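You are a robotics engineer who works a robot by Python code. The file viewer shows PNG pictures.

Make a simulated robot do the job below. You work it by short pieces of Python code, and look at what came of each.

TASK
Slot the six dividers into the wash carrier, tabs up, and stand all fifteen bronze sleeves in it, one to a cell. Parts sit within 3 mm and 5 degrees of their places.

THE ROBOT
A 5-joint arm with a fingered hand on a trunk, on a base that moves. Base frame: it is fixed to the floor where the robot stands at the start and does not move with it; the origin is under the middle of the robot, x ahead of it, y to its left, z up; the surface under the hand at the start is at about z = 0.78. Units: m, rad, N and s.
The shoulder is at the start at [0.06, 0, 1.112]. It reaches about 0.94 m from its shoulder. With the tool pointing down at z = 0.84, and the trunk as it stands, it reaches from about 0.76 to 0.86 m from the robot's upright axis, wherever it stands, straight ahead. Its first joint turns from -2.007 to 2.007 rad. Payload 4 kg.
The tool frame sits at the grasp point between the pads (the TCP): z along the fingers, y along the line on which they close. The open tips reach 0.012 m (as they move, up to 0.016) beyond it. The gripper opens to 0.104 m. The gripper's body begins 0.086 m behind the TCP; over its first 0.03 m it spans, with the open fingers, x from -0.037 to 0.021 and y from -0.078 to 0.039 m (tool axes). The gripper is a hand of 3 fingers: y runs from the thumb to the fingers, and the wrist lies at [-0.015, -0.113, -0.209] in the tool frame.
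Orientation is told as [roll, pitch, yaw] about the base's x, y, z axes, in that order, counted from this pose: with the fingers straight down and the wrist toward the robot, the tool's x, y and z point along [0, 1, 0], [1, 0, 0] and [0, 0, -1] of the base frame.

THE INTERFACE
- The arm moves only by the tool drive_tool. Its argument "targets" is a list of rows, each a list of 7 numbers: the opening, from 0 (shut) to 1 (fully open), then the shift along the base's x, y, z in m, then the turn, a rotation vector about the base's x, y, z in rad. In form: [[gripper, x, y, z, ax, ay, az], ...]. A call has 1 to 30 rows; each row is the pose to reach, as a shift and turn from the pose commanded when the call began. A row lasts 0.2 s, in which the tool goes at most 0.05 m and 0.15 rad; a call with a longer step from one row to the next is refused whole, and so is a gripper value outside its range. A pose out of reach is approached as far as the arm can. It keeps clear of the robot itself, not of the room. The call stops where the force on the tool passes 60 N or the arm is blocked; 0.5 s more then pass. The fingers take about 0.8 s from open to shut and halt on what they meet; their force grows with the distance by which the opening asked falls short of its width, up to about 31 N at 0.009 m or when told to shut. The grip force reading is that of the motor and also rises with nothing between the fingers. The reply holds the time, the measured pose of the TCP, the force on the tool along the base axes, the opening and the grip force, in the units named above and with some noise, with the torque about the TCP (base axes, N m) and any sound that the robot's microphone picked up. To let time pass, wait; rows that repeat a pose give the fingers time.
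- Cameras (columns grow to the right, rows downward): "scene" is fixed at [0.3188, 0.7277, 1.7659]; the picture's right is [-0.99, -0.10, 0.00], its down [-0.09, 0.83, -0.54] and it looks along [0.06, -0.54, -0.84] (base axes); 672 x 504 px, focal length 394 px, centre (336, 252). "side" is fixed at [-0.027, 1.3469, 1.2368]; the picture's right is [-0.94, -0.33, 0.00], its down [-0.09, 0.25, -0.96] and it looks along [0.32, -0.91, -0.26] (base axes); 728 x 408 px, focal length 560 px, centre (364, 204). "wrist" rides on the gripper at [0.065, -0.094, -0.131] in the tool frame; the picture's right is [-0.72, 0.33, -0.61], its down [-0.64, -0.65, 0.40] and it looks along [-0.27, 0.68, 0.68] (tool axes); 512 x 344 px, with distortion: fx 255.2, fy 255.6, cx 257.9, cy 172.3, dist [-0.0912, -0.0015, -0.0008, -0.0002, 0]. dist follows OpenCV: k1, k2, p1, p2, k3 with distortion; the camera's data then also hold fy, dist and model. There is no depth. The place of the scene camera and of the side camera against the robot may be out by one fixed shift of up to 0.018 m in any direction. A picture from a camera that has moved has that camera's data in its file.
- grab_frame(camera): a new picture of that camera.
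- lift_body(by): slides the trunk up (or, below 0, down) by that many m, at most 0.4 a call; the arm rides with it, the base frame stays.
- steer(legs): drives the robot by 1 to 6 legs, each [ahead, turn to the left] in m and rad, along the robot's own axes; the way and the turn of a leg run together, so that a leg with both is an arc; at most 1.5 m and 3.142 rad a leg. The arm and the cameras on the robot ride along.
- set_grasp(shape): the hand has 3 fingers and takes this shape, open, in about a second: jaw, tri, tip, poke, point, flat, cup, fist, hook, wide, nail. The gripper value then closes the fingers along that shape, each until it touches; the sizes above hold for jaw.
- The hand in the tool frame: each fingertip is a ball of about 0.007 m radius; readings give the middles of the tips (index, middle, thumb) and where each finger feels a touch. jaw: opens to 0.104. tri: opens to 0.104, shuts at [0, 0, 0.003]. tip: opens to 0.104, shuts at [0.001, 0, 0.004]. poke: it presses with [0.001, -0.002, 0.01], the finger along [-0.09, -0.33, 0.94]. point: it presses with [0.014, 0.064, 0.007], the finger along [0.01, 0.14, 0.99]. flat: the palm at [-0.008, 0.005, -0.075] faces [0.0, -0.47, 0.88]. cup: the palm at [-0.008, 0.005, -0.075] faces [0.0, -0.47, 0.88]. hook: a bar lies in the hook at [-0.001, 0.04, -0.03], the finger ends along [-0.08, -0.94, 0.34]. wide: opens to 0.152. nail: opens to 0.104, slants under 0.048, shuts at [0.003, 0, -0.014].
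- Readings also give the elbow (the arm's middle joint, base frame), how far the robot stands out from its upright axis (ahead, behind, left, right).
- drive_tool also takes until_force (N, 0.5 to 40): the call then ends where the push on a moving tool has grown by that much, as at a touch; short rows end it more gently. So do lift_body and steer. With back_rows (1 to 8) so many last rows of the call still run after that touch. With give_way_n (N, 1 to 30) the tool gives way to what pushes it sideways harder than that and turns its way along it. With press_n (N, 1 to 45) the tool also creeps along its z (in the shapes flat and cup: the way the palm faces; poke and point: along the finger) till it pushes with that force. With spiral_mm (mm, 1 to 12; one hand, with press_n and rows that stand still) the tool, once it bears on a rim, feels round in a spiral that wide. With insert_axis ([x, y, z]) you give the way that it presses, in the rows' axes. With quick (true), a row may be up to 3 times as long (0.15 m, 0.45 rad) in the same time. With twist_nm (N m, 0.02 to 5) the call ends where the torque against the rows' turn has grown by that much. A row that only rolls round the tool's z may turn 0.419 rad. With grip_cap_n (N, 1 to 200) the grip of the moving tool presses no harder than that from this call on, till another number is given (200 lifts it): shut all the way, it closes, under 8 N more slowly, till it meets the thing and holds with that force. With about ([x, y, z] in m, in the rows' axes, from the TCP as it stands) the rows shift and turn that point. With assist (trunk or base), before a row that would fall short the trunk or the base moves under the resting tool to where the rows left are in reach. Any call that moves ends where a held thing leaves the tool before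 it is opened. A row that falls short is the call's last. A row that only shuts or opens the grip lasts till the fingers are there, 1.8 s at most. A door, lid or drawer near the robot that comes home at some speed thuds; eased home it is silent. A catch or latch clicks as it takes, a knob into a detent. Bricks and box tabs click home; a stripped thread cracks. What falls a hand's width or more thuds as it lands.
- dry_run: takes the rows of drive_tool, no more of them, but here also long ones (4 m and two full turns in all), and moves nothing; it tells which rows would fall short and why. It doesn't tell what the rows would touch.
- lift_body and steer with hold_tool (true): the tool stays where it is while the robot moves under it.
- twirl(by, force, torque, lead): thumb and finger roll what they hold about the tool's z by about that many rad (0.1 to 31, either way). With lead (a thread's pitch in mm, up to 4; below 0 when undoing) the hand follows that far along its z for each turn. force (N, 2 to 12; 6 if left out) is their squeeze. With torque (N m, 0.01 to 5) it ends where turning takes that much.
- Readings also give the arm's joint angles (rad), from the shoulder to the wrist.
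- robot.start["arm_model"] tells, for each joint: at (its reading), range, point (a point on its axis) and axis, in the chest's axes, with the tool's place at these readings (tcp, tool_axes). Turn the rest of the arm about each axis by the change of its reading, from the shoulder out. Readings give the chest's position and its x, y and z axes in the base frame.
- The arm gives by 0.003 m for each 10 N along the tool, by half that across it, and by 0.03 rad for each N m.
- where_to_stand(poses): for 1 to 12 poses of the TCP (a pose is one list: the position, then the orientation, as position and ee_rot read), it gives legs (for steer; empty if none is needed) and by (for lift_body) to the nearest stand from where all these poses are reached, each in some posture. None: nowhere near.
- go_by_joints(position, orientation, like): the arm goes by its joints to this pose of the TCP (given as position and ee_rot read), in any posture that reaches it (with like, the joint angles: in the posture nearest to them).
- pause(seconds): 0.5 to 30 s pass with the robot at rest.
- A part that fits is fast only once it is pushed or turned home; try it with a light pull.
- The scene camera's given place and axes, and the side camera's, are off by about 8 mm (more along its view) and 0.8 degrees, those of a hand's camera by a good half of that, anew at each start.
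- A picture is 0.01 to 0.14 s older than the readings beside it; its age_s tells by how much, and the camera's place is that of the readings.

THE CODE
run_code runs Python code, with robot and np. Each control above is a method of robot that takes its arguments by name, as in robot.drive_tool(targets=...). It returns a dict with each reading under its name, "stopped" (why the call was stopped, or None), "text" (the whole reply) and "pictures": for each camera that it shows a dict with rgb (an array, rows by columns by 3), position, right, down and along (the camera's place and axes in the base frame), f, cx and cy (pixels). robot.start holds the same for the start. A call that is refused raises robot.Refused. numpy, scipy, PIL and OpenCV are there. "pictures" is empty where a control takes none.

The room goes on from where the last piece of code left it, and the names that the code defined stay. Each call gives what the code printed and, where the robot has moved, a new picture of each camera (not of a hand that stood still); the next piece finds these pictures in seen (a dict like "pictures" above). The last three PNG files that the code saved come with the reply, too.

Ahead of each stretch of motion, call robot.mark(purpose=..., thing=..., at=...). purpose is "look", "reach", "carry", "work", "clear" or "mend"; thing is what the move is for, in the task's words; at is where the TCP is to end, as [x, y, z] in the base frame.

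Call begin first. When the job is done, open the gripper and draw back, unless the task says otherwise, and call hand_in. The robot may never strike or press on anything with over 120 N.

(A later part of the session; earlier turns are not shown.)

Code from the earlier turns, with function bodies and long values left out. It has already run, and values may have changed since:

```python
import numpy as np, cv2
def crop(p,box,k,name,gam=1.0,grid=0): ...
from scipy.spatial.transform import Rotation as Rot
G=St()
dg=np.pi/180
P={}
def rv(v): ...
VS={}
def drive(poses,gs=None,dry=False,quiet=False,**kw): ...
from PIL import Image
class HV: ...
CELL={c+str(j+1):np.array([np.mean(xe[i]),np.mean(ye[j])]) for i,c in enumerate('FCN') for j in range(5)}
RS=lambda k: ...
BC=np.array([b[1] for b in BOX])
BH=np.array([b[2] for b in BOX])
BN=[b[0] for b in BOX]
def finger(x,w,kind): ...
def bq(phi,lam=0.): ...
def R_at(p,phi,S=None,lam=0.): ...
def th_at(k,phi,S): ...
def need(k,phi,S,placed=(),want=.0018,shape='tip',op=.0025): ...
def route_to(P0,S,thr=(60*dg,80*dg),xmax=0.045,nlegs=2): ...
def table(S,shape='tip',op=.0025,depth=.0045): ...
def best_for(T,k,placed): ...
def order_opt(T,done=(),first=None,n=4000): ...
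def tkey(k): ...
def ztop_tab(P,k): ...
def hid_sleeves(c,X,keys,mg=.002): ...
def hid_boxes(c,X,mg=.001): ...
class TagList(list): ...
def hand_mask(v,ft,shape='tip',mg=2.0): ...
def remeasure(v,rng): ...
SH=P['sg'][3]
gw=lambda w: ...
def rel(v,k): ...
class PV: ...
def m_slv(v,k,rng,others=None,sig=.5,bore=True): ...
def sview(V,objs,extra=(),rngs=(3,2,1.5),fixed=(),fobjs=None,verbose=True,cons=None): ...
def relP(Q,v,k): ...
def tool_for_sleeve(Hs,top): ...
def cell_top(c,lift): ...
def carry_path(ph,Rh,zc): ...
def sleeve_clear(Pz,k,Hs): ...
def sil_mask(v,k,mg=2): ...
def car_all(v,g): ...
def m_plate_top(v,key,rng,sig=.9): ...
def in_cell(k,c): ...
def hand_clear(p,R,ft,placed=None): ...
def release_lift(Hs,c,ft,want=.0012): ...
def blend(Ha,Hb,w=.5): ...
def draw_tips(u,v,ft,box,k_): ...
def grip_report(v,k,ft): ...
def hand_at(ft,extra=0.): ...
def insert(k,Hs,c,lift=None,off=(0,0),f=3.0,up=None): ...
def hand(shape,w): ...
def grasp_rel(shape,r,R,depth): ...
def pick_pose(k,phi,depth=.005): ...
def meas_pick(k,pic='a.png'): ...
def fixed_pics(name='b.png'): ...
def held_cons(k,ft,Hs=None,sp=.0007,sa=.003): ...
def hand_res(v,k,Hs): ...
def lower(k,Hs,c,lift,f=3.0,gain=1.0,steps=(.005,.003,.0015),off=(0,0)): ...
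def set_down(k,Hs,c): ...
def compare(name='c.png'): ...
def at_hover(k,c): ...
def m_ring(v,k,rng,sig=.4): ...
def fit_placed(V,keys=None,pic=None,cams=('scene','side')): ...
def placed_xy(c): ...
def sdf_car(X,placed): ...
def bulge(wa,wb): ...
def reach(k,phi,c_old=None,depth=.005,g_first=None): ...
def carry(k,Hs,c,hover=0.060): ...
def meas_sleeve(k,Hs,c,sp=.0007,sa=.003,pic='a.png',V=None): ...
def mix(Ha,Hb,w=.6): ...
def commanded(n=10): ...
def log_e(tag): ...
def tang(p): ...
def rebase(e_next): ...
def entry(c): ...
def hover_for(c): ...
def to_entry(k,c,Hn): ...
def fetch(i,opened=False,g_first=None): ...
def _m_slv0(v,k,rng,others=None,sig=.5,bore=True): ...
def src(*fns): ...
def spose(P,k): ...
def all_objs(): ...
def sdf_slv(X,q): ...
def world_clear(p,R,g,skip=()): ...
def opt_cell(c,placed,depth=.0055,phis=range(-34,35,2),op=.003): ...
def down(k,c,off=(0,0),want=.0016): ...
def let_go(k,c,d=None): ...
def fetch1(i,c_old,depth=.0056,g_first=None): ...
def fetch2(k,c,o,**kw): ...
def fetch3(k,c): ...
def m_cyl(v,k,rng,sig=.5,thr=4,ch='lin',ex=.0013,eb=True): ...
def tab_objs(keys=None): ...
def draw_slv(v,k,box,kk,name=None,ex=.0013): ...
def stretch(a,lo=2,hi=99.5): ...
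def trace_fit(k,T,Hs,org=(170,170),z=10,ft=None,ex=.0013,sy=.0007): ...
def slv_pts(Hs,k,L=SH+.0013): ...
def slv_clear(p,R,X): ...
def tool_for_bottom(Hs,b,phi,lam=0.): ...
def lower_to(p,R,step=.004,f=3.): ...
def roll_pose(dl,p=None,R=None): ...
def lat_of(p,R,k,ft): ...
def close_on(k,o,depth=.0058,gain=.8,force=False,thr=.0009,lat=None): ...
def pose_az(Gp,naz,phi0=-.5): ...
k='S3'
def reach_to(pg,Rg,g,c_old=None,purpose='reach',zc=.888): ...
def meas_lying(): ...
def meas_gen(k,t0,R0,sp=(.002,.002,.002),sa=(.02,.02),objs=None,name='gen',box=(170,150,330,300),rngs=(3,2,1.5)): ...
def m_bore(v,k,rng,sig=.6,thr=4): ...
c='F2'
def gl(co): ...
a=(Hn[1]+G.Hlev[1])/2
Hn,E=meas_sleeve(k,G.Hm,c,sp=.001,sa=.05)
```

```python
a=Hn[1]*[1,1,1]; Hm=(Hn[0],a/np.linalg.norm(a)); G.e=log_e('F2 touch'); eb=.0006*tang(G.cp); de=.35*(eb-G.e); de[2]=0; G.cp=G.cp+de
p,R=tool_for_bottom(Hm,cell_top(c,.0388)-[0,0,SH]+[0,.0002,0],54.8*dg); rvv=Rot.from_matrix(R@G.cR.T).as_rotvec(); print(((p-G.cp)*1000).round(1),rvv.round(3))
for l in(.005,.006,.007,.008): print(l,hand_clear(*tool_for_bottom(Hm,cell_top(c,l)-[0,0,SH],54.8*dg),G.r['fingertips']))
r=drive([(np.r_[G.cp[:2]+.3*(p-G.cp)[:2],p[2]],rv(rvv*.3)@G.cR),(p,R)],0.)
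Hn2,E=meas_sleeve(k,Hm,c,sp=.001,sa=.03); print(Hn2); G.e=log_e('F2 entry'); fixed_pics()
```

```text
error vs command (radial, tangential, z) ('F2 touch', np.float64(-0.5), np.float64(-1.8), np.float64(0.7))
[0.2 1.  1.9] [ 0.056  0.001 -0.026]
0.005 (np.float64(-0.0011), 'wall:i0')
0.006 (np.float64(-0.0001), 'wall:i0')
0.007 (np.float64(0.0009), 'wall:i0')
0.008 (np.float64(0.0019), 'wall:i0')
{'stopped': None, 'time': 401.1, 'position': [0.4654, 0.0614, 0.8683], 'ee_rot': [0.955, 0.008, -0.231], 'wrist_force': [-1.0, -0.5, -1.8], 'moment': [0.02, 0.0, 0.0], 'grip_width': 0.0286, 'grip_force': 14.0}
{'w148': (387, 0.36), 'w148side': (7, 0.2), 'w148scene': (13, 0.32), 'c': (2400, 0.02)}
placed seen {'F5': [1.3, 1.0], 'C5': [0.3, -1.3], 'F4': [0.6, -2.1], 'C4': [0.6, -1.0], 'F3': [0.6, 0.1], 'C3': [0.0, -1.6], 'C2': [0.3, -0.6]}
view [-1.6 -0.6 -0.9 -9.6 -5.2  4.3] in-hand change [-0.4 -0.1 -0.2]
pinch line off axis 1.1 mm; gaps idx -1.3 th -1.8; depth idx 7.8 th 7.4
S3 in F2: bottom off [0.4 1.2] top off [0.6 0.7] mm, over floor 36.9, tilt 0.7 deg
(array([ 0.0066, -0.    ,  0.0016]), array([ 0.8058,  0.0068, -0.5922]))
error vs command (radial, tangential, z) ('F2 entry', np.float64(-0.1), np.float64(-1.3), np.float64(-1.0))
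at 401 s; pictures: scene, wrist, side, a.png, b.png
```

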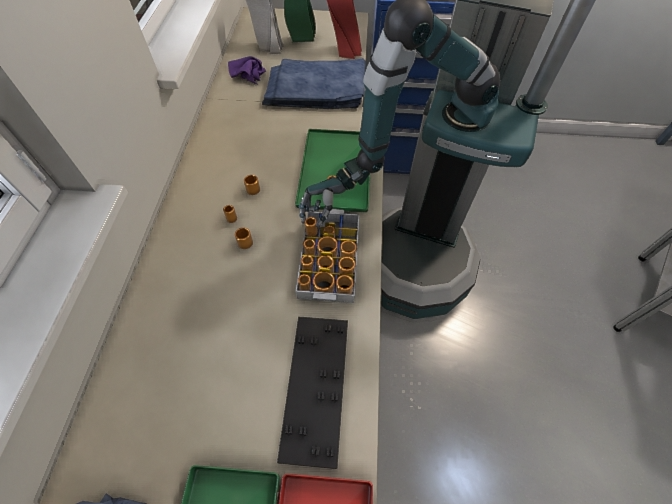

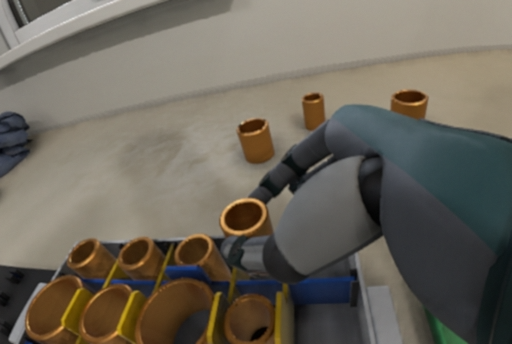

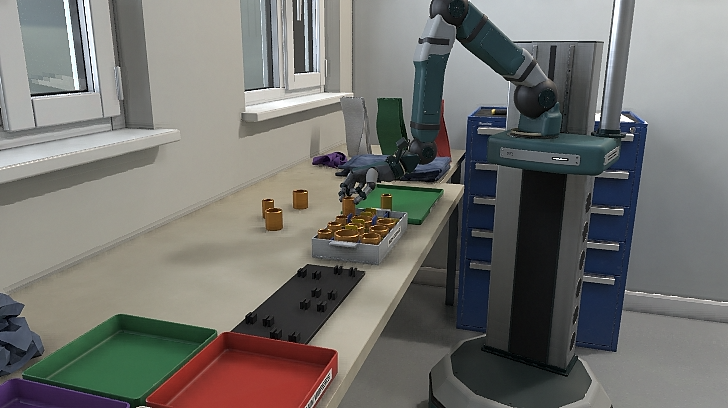

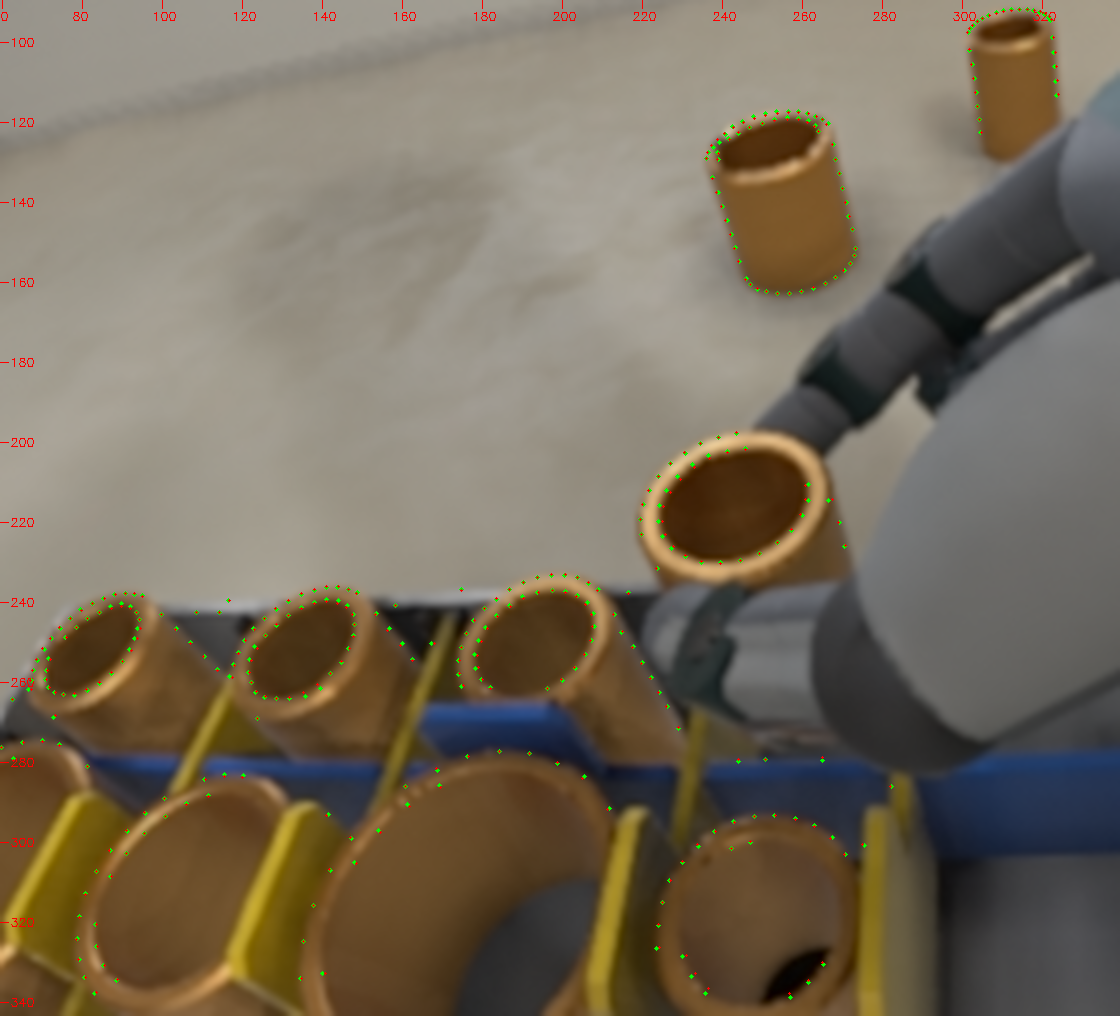

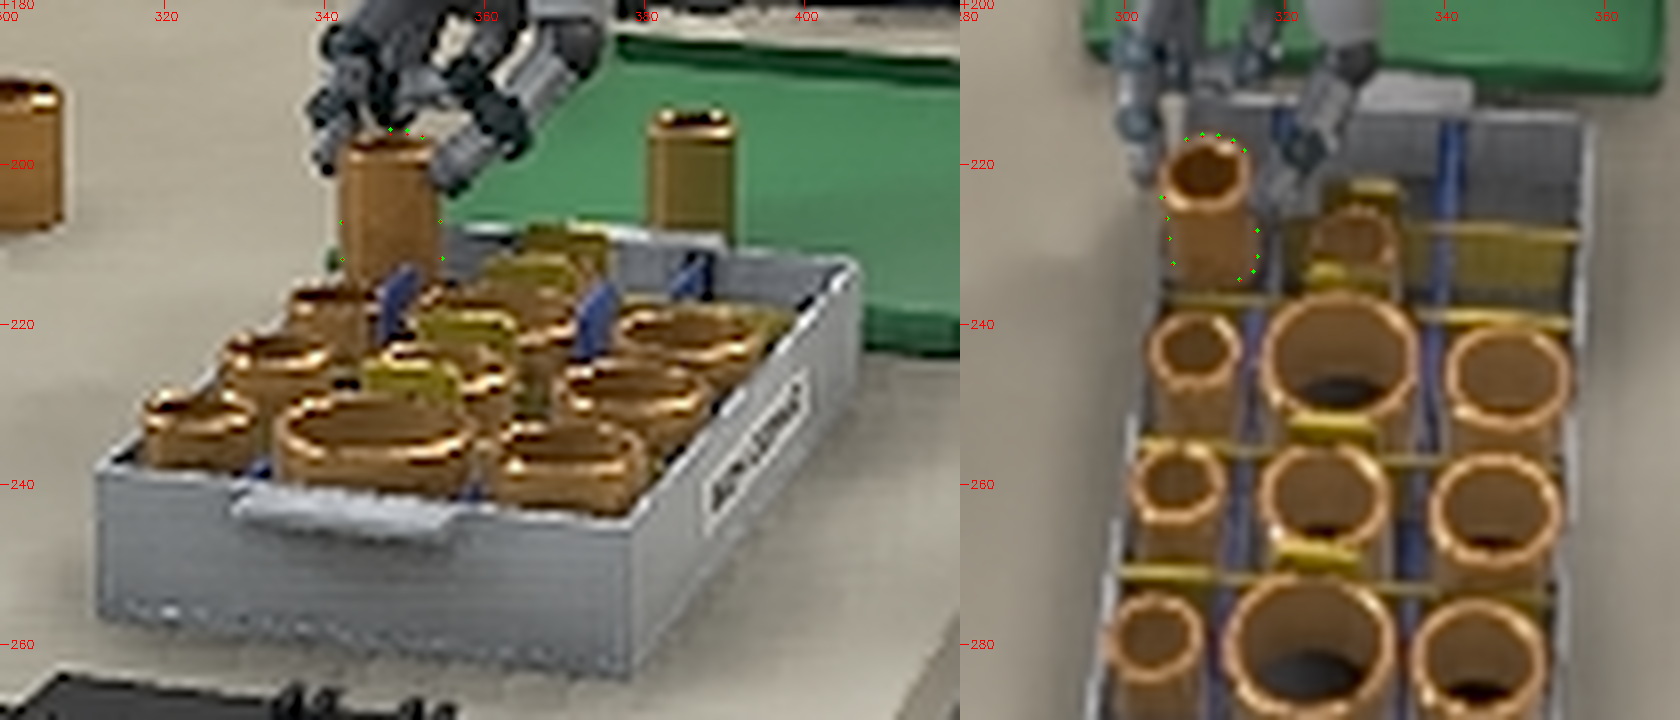

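```python
G.Hm=Hn2; p,R=tool_for_bottom(Hn2,cell_top(c,.0062)-[0,0,SH],54.8*dg); p=np.r_[G.cp[:2]+[0,-.0003],p[2]]; print(hand_clear(p,G.cR,G.r['fingertips']))
r=lower_to(p,G.cR,step=.003)
Hn3,E=meas_sleeve(k,Hn2,c,sp=.001,sa=.02); G.e=log_e(c+' down'); fixed_pics(); print(hand_clear(G.cp,G.cR,r['fingertips']),r.get('touch'))
```

```text
(np.float64(0.0002), 'wall:i0')
move [  0.   -0.3 -30.8] [0. 0. 0.]
{'stopped': 'stopped in row 3: the force on the tool changed by as much as was aske', 'time': 402.1, 'position': [0.4645, 0.062, 0.866], 'ee_rot': [0.956, 0.008, -0.231], 'wrist_force': [0.0, -0.9, 0.0], 'moment': [0.01, 0.02, 0.0], 'grip_width': 0.0284, 'grip_force': 14.4}
{'w149': (395, 0.34), 'w149side': (8, 0.12), 'w149scene': (12, 0.22), 'c': (2400, 0.01)}
placed seen {'F5': [1.0, 0.7], 'C5': [0.1, -1.6], 'F4': [0.5, -2.2], 'C4': [0.6, -1.1], 'F3': [0.7, 0.2], 'C3': [0.3, -1.6], 'C2': [0.3, -0.2]}
view [-0.4 -0.8  0.  -1.  -2.6 -2.1] in-hand change [-0.2  0.1 -0.3]
pinch line off axis 1.0 mm; gaps idx -1.4 th -1.7; depth idx 7.8 th 7.4
S3 in F2: bottom off [0.5 3.2] top off [0.2 0.1] mm, over floor 36.3, tilt 3.7 deg
error vs command (radial, tangential, z) ('F2 down', np.float64(-0.5), np.float64(-1.2), np.float64(0.2))
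(np.float64(0.02), 'tab:t0') [[0.0019, 0.0158, 0.0049], None, [0.0011, -0.0172, 0.0034]]
at 402 s; pictures: scene, wrist, side, a.png, b.png
```

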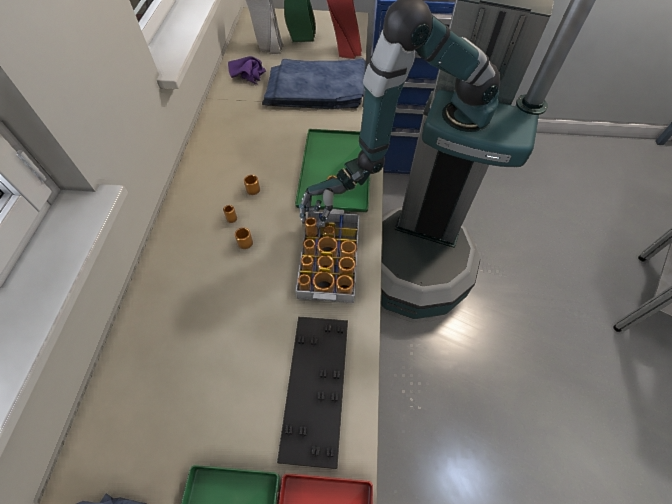

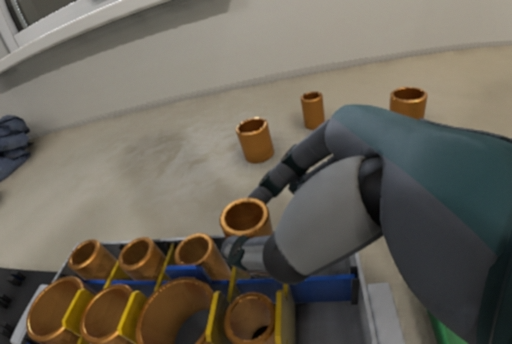

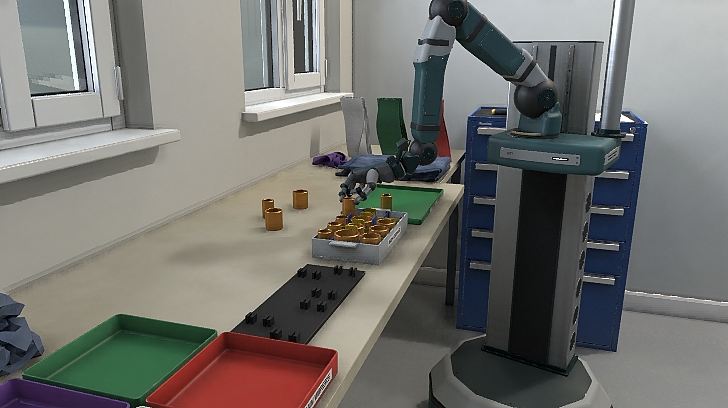

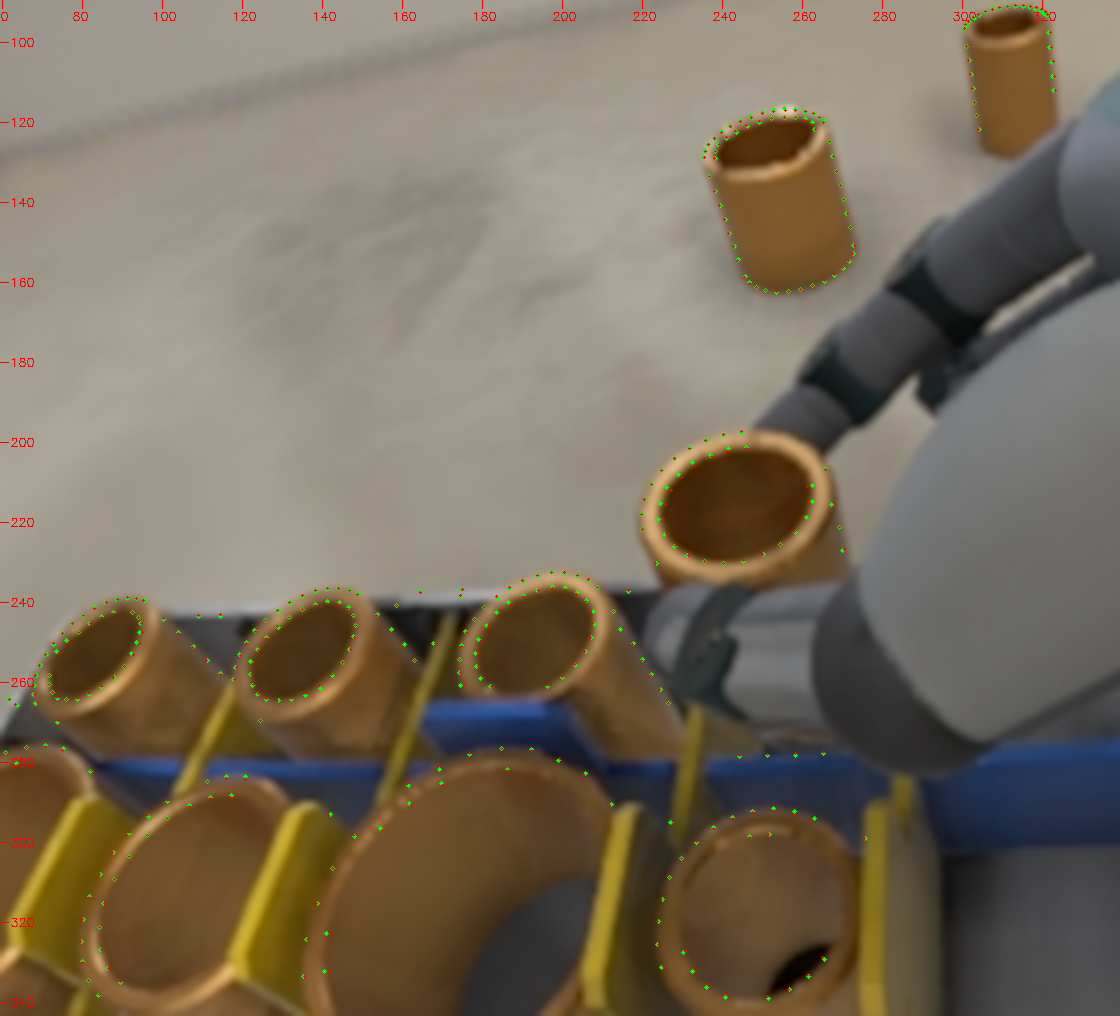

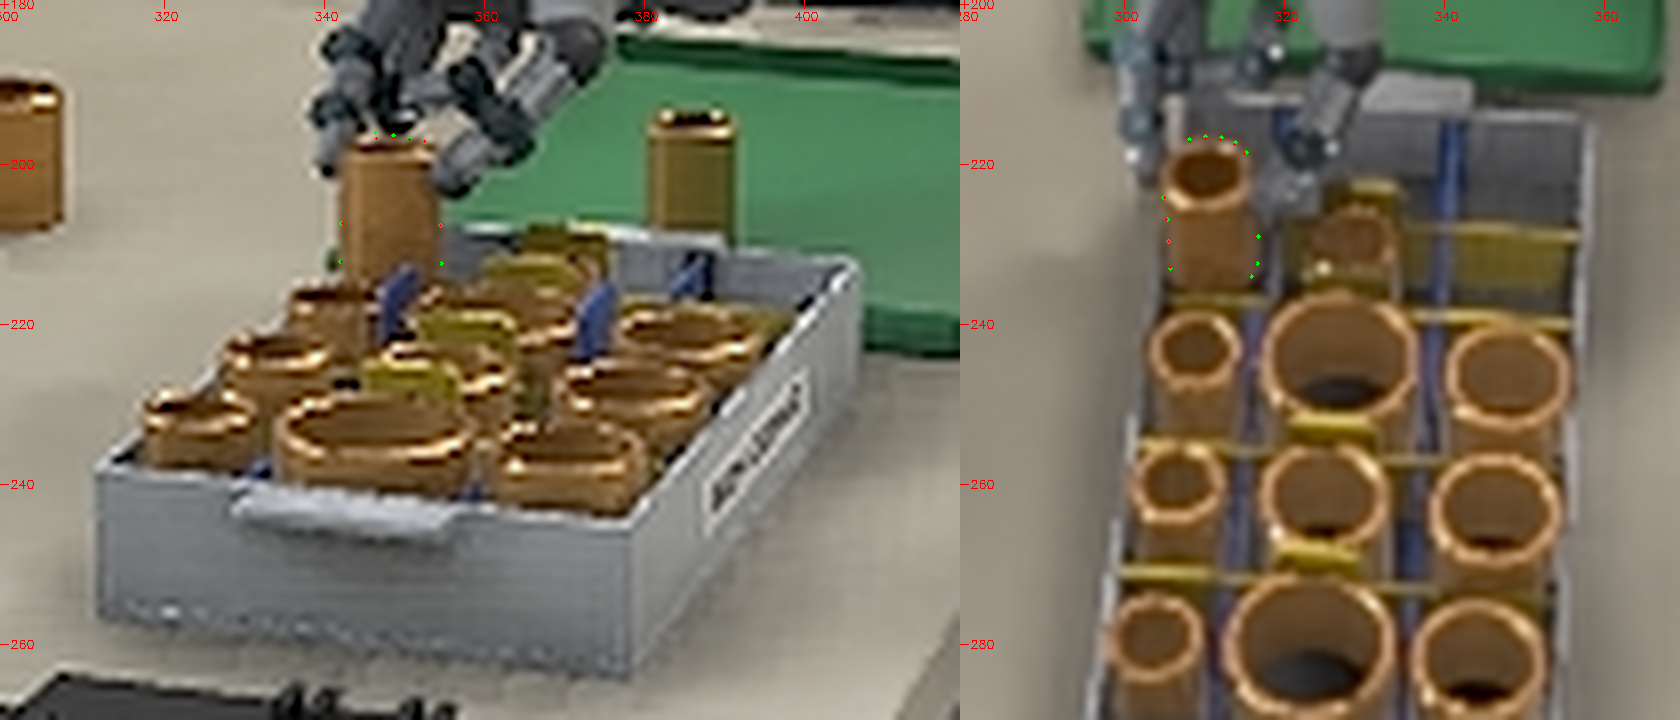

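```python
pa,Ra=VS['w147'].tool(P); pb,Rb=VS['w149'].tool(P); rvv=Rot.from_matrix(Ra@Rb.T).as_rotvec(); print(((pa-pb)*1000).round(1),rvv.round(3))
Hc=(Hn2[0],np.array([np.sin(52.8*dg),.007,-np.cos(52.8*dg)]))
for p_,R_ in((pa,Ra),(pb,Rb)): print(((p_+R_@(Hc[0]-Hc[1]*.0497)-cell_top(c,0))[:2]*1000).round(1))
p1=pb+.5*(pa-pb); R1=rv(rvv*.5)@Rb; p1[2]=pb[2]+.0012
r=drive([(np.r_[pb[:2]+.4*(p1-pb)[:2],p1[2]],rv(rvv*.2)@Rb),(p1,R1)],0.)
Hn4,E=meas_sleeve(k,Hc,c,sp=.001,sa=.02); print(Hn4); G.e=log_e('F2 entry'); fixed_pics(); print(((G.cp+G.cR@(Hc[0]-Hc[1]*.0497)-cell_top(c,0))[:2]*1000).round(1))
Image.fromarray(np.hstack([crop(VS[n_].pic,(215,190,285,245),7,None,gam=.7,grid=10) for n_ in('w145','w147','w148')]+[])).save('c.png')
Image.fromarray(np.vstack([np.hstack([crop(VS[n_].pic,(215,190,285,245),7,None,gam=.7,grid=10) for n_ in ns]) for ns in(('w145','w147','w148'),('w149',G.v.name,'w144'))])).save('c.png')
```

```text
[ 0.1 -1.5  0.5] [-0.056 -0.006  0.025]
[ 0.3 -1.8]
[0.1 2.3]
{'stopped': None, 'time': 402.8, 'position': [0.4659, 0.0613, 0.8663], 'ee_rot': [0.936, -0.003, -0.216], 'wrist_force': [-0.2, -0.8, -1.0], 'moment': [-0.01, 0.01, -0.01], 'grip_width': 0.0282, 'grip_force': 13.5}
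{'w150': (396, 0.36), 'w150side': (8, 0.19), 'w150scene': (12, 0.22), 'c': (2400, 0.02)}
placed seen {'F5': [0.9, 0.7], 'C5': [0.0, -1.6], 'F4': [0.4, -2.2], 'C4': [0.6, -1.0], 'F3': [0.7, 0.2], 'C3': [0.1, -1.5], 'C2': [0.2, -0.1]}
view [ 0.2 -0.3 -0.8 -0.6 -2.8 -1.9] in-hand change [-0.4  0.1 -0.4]
pinch line off axis 1.0 mm; gaps idx -1.5 th -1.6; depth idx 7.8 th 7.2
S3 in F2: bottom off [1.  2.1] top off [-0.  -0.7] mm, over floor 36.3, tilt 3.6 deg
(array([0.0062, 0.0001, 0.0012]), array([ 0.7672,  0.003 , -0.6414]))
error vs command (radial, tangential, z) ('F2 entry', np.float64(-0.7), np.float64(-1.0), np.float64(-0.9))
[0.2 0.6]
at 403 s; pictures: scene, wrist, side, a.png, b.png, c.png
```

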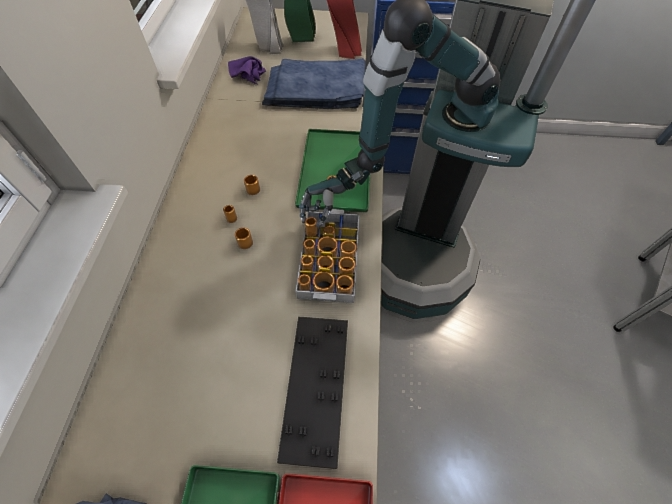

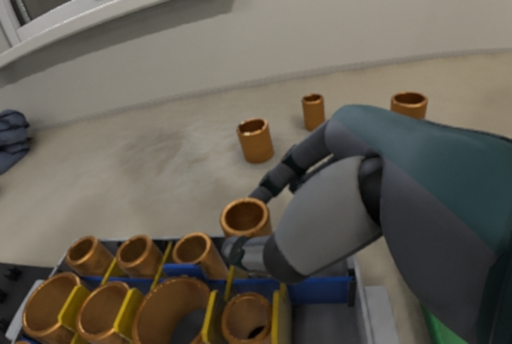

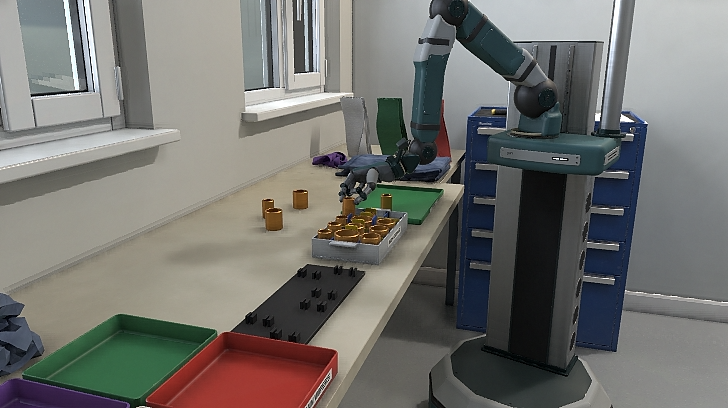

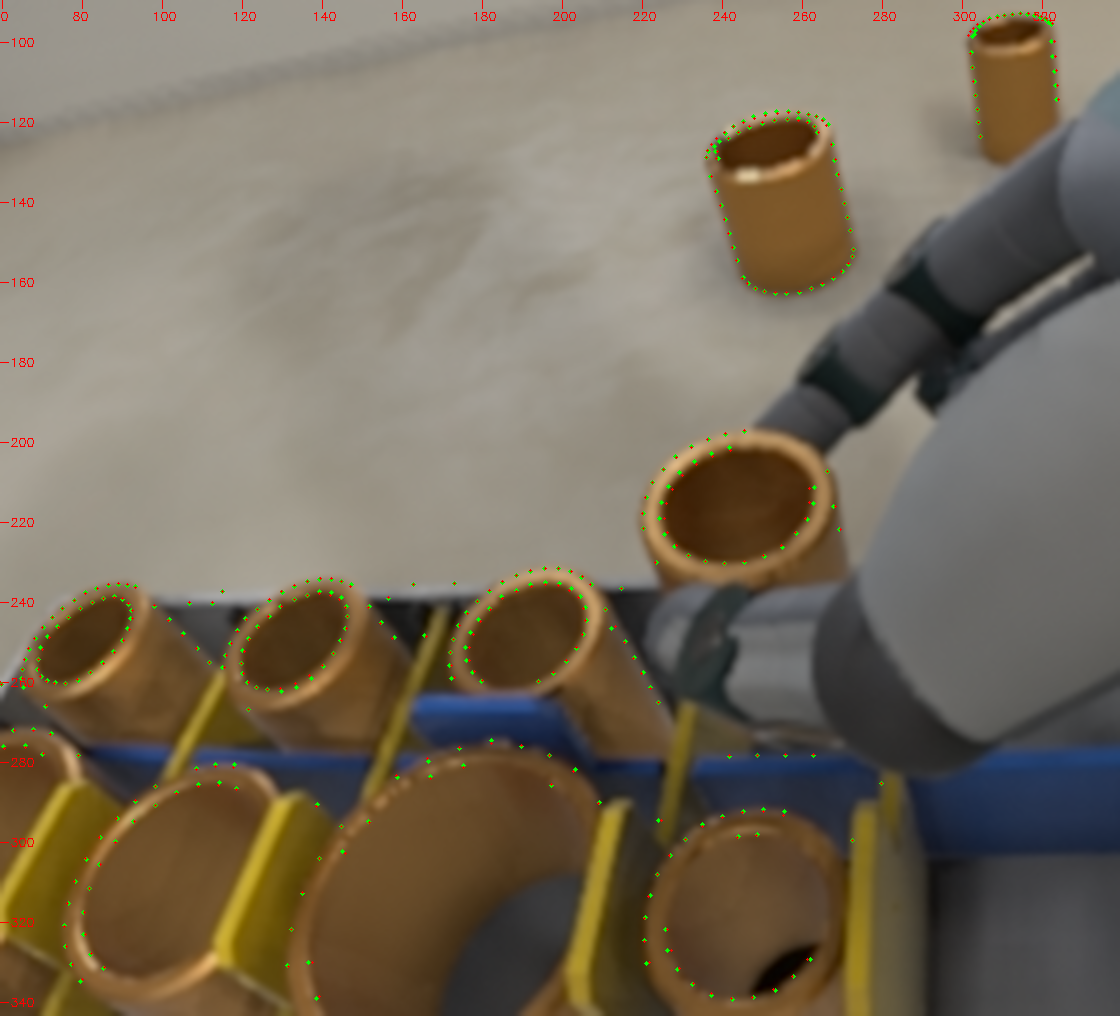

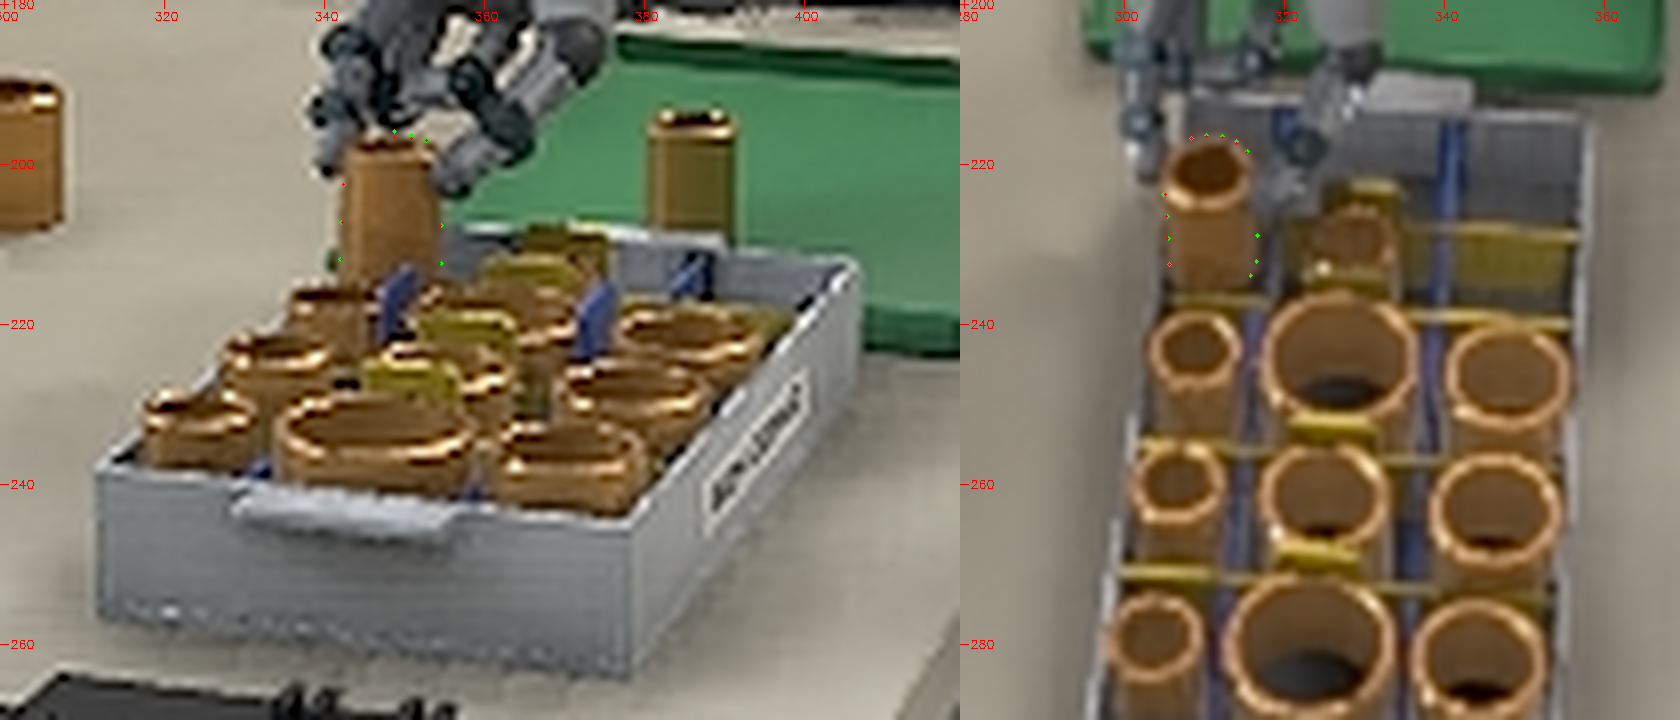

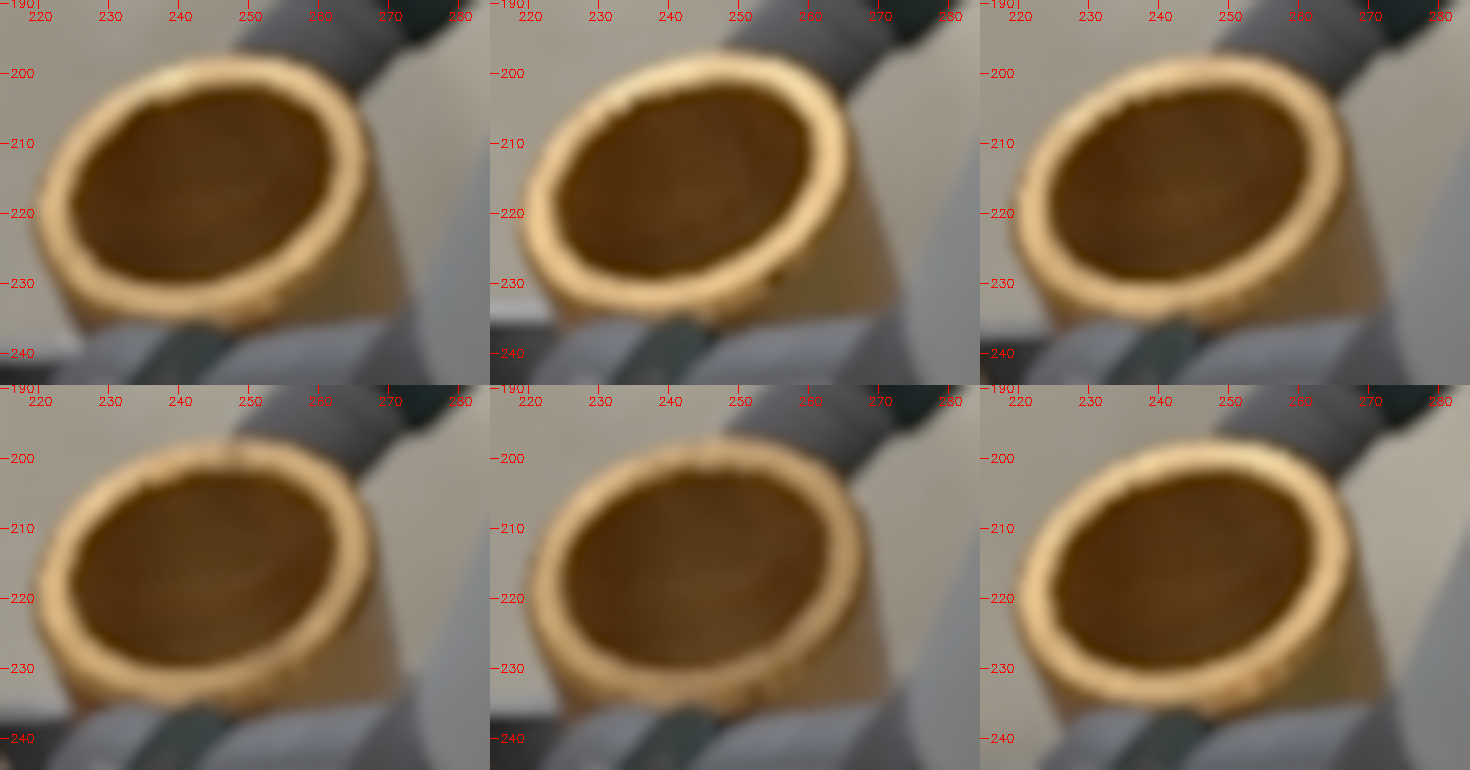

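```python
r=drive([(G.cp+[0,0,.002],G.cR),(G.cp+[0,-.0003,.0026],G.cR)],0.)
for sa in(.02,.06): Hn5,E=meas_sleeve(k,Hc,c,sp=.001,sa=sa); print(Hn5)
G.e=log_e('F2 entry'); fixed_pics(); print(((G.cp+G.cR@(Hc[0]-Hc[1]*.0497)-cell_top(c,0))[:2]*1000).round(1))
Image.fromarray(np.vstack([np.hstack([crop(VS[n_].pic,(215,190,285,245),7,None,gam=.7,grid=10) for n_ in ns]) for ns in(('w145','w147','w148'),('w149','w150',G.v.name))])).save('c.png')
Image.fromarray(np.hstack([crop(VS[n_+'scene'].pic,(298,210,326,250),14,None,grid=10) for n_ in('w147','w148','w149',G.v.name)])).save('b.png')
```

```text
{'stopped': None, 'time': 403.3, 'position': [0.4648, 0.0612, 0.8685], 'ee_rot': [0.936, -0.003, -0.216], 'wrist_force': [0.2, 0.2, -1.3], 'moment': [-0.04, 0.02, 0.0], 'grip_width': 0.0281, 'grip_force': 14.4}
{'w151': (386, 0.37), 'w151side': (10, 0.38), 'w151scene': (13, 0.14), 'c': (2400, 0.02)}
placed seen {'F5': [1.0, 0.9], 'C5': [-0.1, -1.5], 'F4': [0.3, -2.2], 'C4': [0.5, -1.1], 'F3': [0.5, 0.2], 'C3': [-0.0, -1.5], 'C2': [0.2, -0.4]}
view [ 0.3 -0.2 -0.7 -1.8 -2.  -2.1] in-hand change [-0.5  0.1 -0.1]
pinch line off axis 0.9 mm; gaps idx -1.5 th -1.7; depth idx 7.7 th 8.0
S3 in F2: bottom off [-0.3 -1.2] top off [-0.6 -0.5] mm, over floor 37.0, tilt 0.9 deg
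(array([0.0061, 0.0001, 0.0015]), array([ 0.8113, -0.0024, -0.5846]))
{'w152': (390, 0.38), 'w152side': (10, 0.4), 'w152scene': (14, 0.11), 'c': (2400, 0.02)}
placed seen {'F5': [1.0, 0.9], 'C5': [-0.1, -1.5], 'F4': [0.2, -2.2], 'C4': [0.4, -1.1], 'F3': [0.5, 0.2], 'C3': [-0.1, -1.6], 'C2': [0.3, -0.5]}
view [ 0.3 -0.2 -0.7 -1.8 -2.  -2. ] in-hand change [-0.5  0.1 -0.1]
pinch line off axis 0.9 mm; gaps idx -1.6 th -1.6; depth idx 7.9 th 7.8
S3 in F2: bottom off [ 0.  -1.8] top off [-0.7 -0.6] mm, over floor 37.1, tilt 1.7 deg
(array([0.0061, 0.    , 0.0015]), array([ 0.8175, -0.0128, -0.5758]))
error vs command (radial, tangential, z) ('F2 entry', np.float64(-1.1), np.float64(-0.4), np.float64(-2.5))
[-0.5  0.4]
at 403 s; pictures: scene, wrist, side, a.png, c.png, b.png
```

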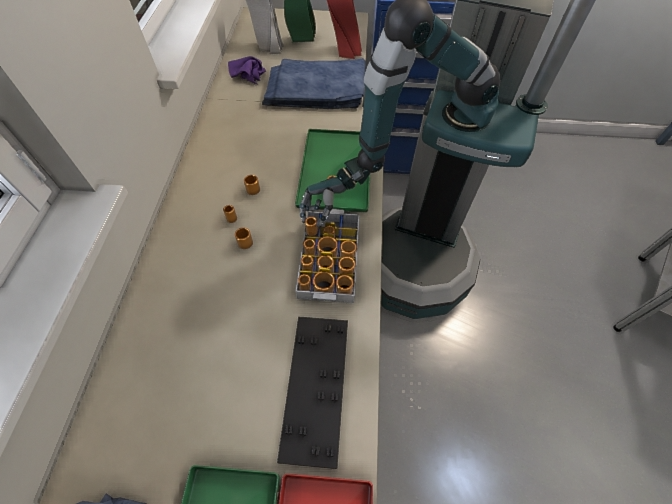

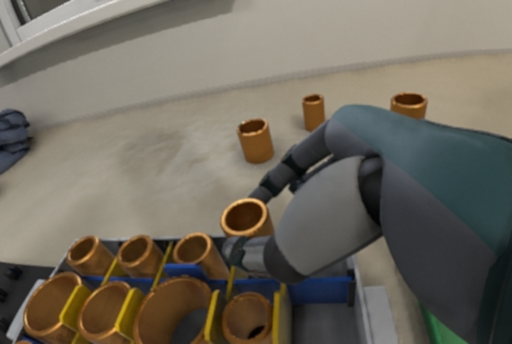

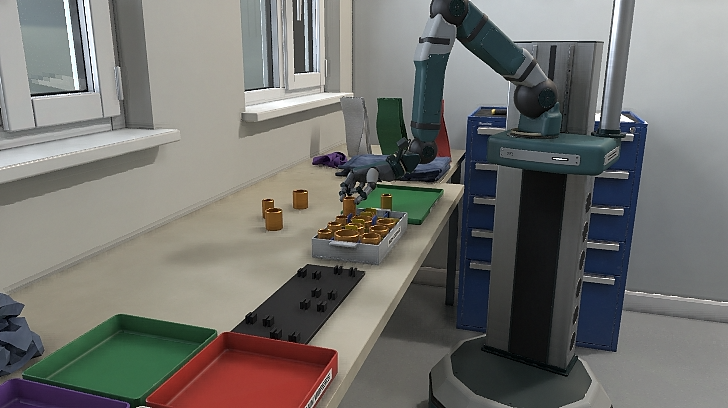

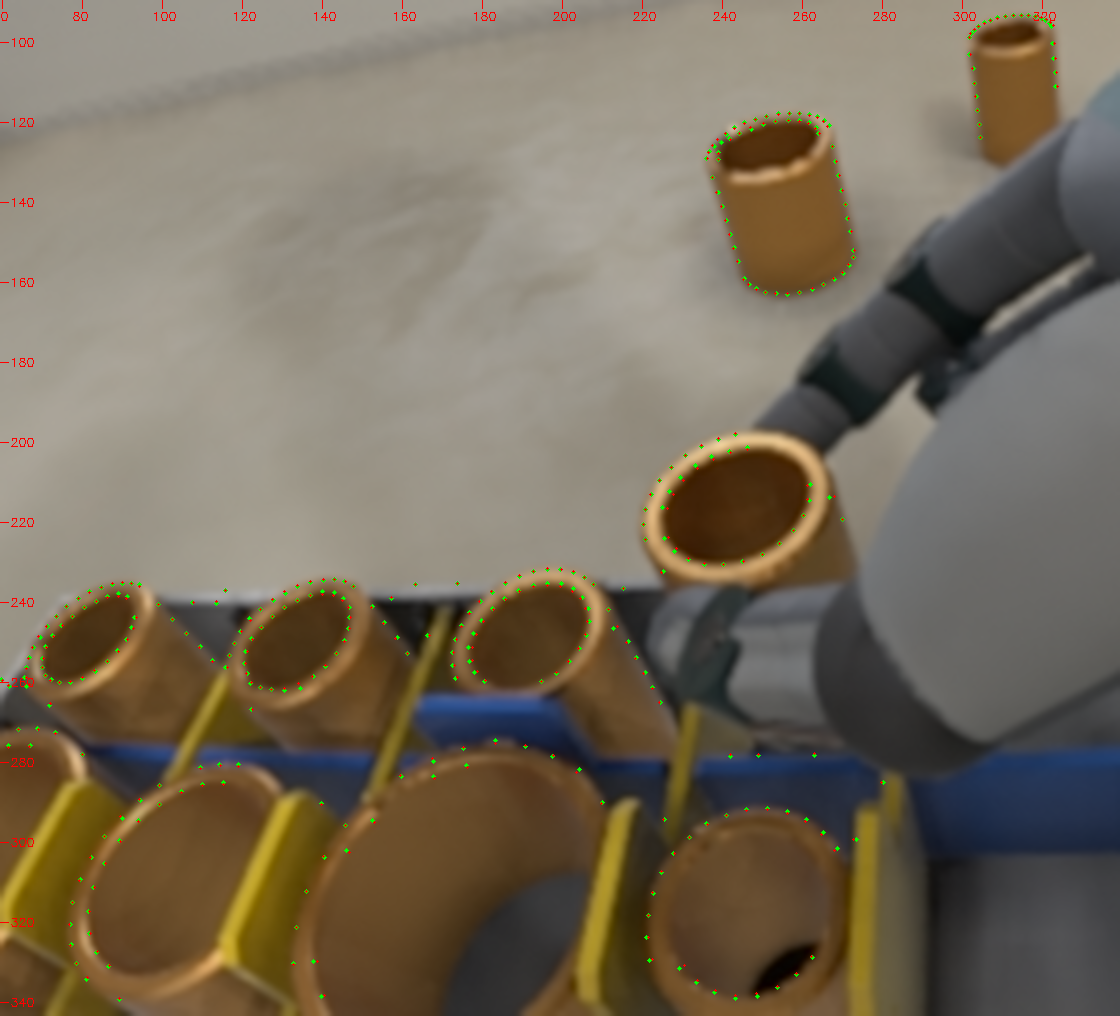

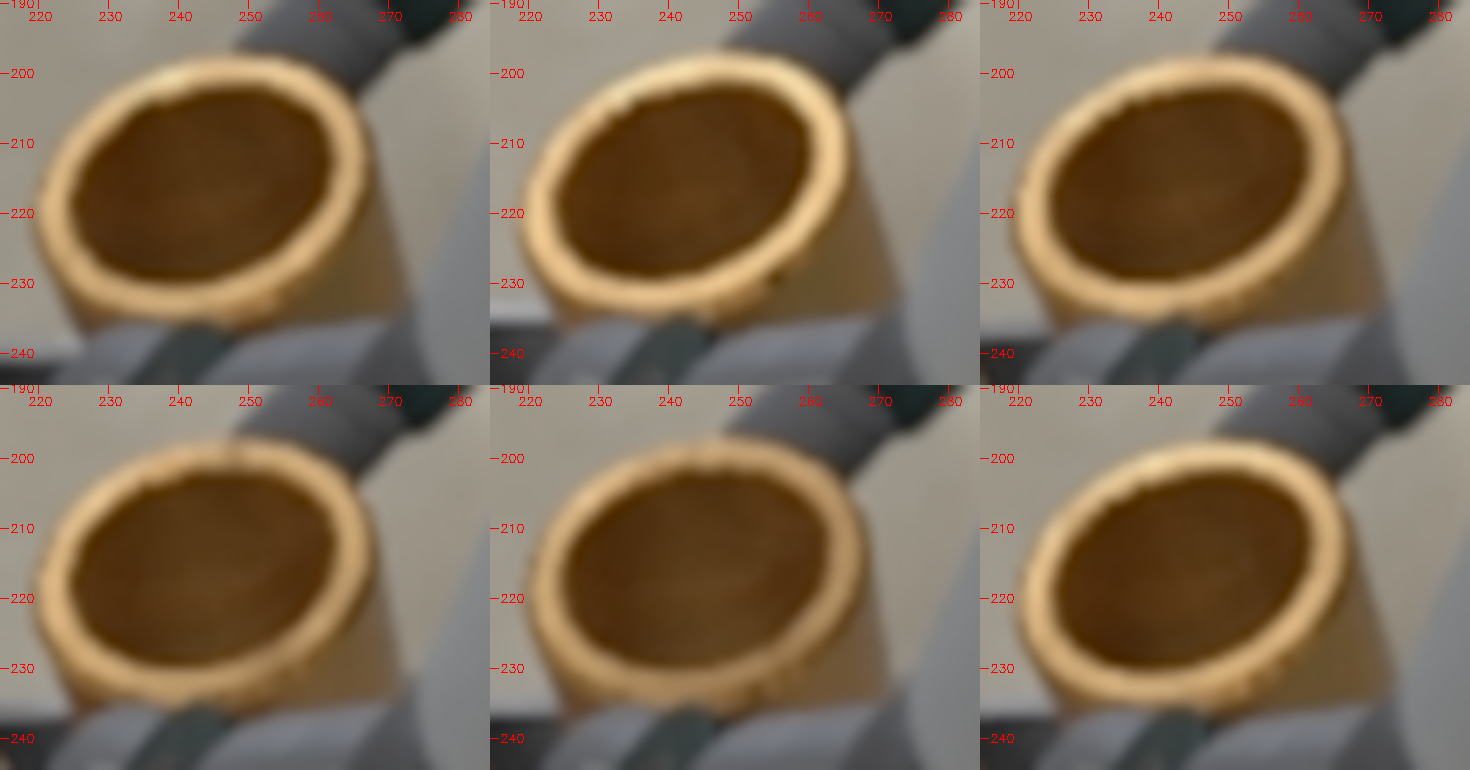

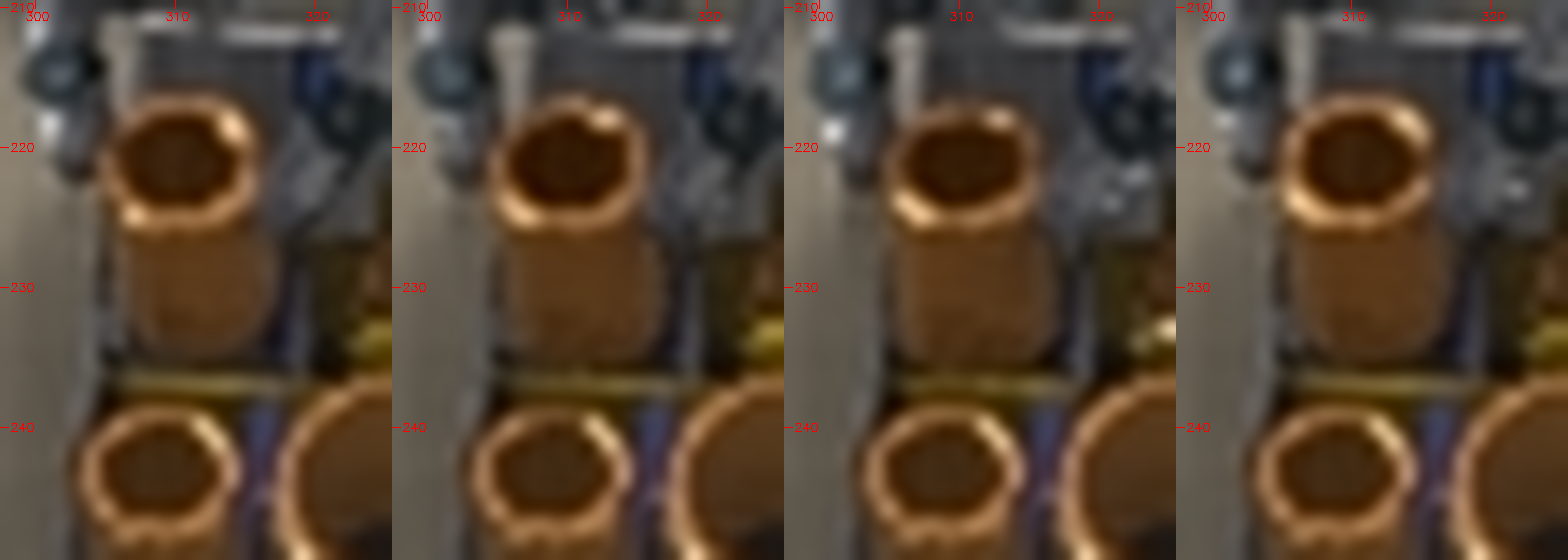

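```python
p,R=tool_for_bottom(Hn5,cell_top(c,.0060)-[0,0,SH],53.6*dg); p=np.r_[G.cp[:2],p[2]-.001]; print(hand_clear(p+[0,0,.001],G.cR,G.r['fingertips']))
r=lower_to(p,G.cR,step=.003)
Hn6,E=meas_sleeve(k,Hn5,c,sp=.001,sa=.02); G.e=log_e(c+' down'); fixed_pics(); print(hand_clear(G.cp,G.cR,r['fingertips']),r.get('touch'))
```

```text
(np.float64(0.0001), 'C2:t2')
move [  0.    0.  -32.1] [0. 0. 0.]
{'stopped': 'stopped in row 8: the force on the tool changed by as much as was aske', 'time': 405.8, 'position': [0.4656, 0.0603, 0.8379], 'ee_rot': [0.934, -0.004, -0.221], 'wrist_force': [-0.4, 0.5, -0.2], 'moment': [-0.04, 0.04, 0.02], 'grip_width': 0.0279, 'grip_force': 14.2}
{'w153': (394, 0.36), 'w153side': (5, 0.19), 'w153scene': (8, 0.44), 'c': (2400, 0.01)}
placed seen {'F5': [1.1, 0.7], 'C5': [0.0, -1.6], 'N5': [2.1, -0.2], 'F4': [0.4, -2.3], 'C4': [0.3, -1.4], 'F3': [0.7, 0.0], 'C3': [-0.0, -1.8], 'C2': [-0.1, -0.4]}
view [-1.6  0.5 -0.8 -0.3 -3.4 -1.2] in-hand change [ 0.3 -0.1 -0. ]
pinch line off axis 0.8 mm; gaps idx -1.5 th -2.0; depth idx 8.2 th 6.7
S3 in F2: bottom off [ 2.1 -1.6] top off [ 1.1 -0.5] mm, over floor 7.4, tilt 1.8 deg
error vs command (radial, tangential, z) ('F2 down', np.float64(0.4), np.float64(-1.6), np.float64(-1.0))
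(np.float64(0.0018), 'wall:i0') [[0.0008, 0.0154, 0.0046], None, [0.0012, -0.017, 0.0024]]
at 406 s; pictures: scene, wrist, side, a.png, b.png
```

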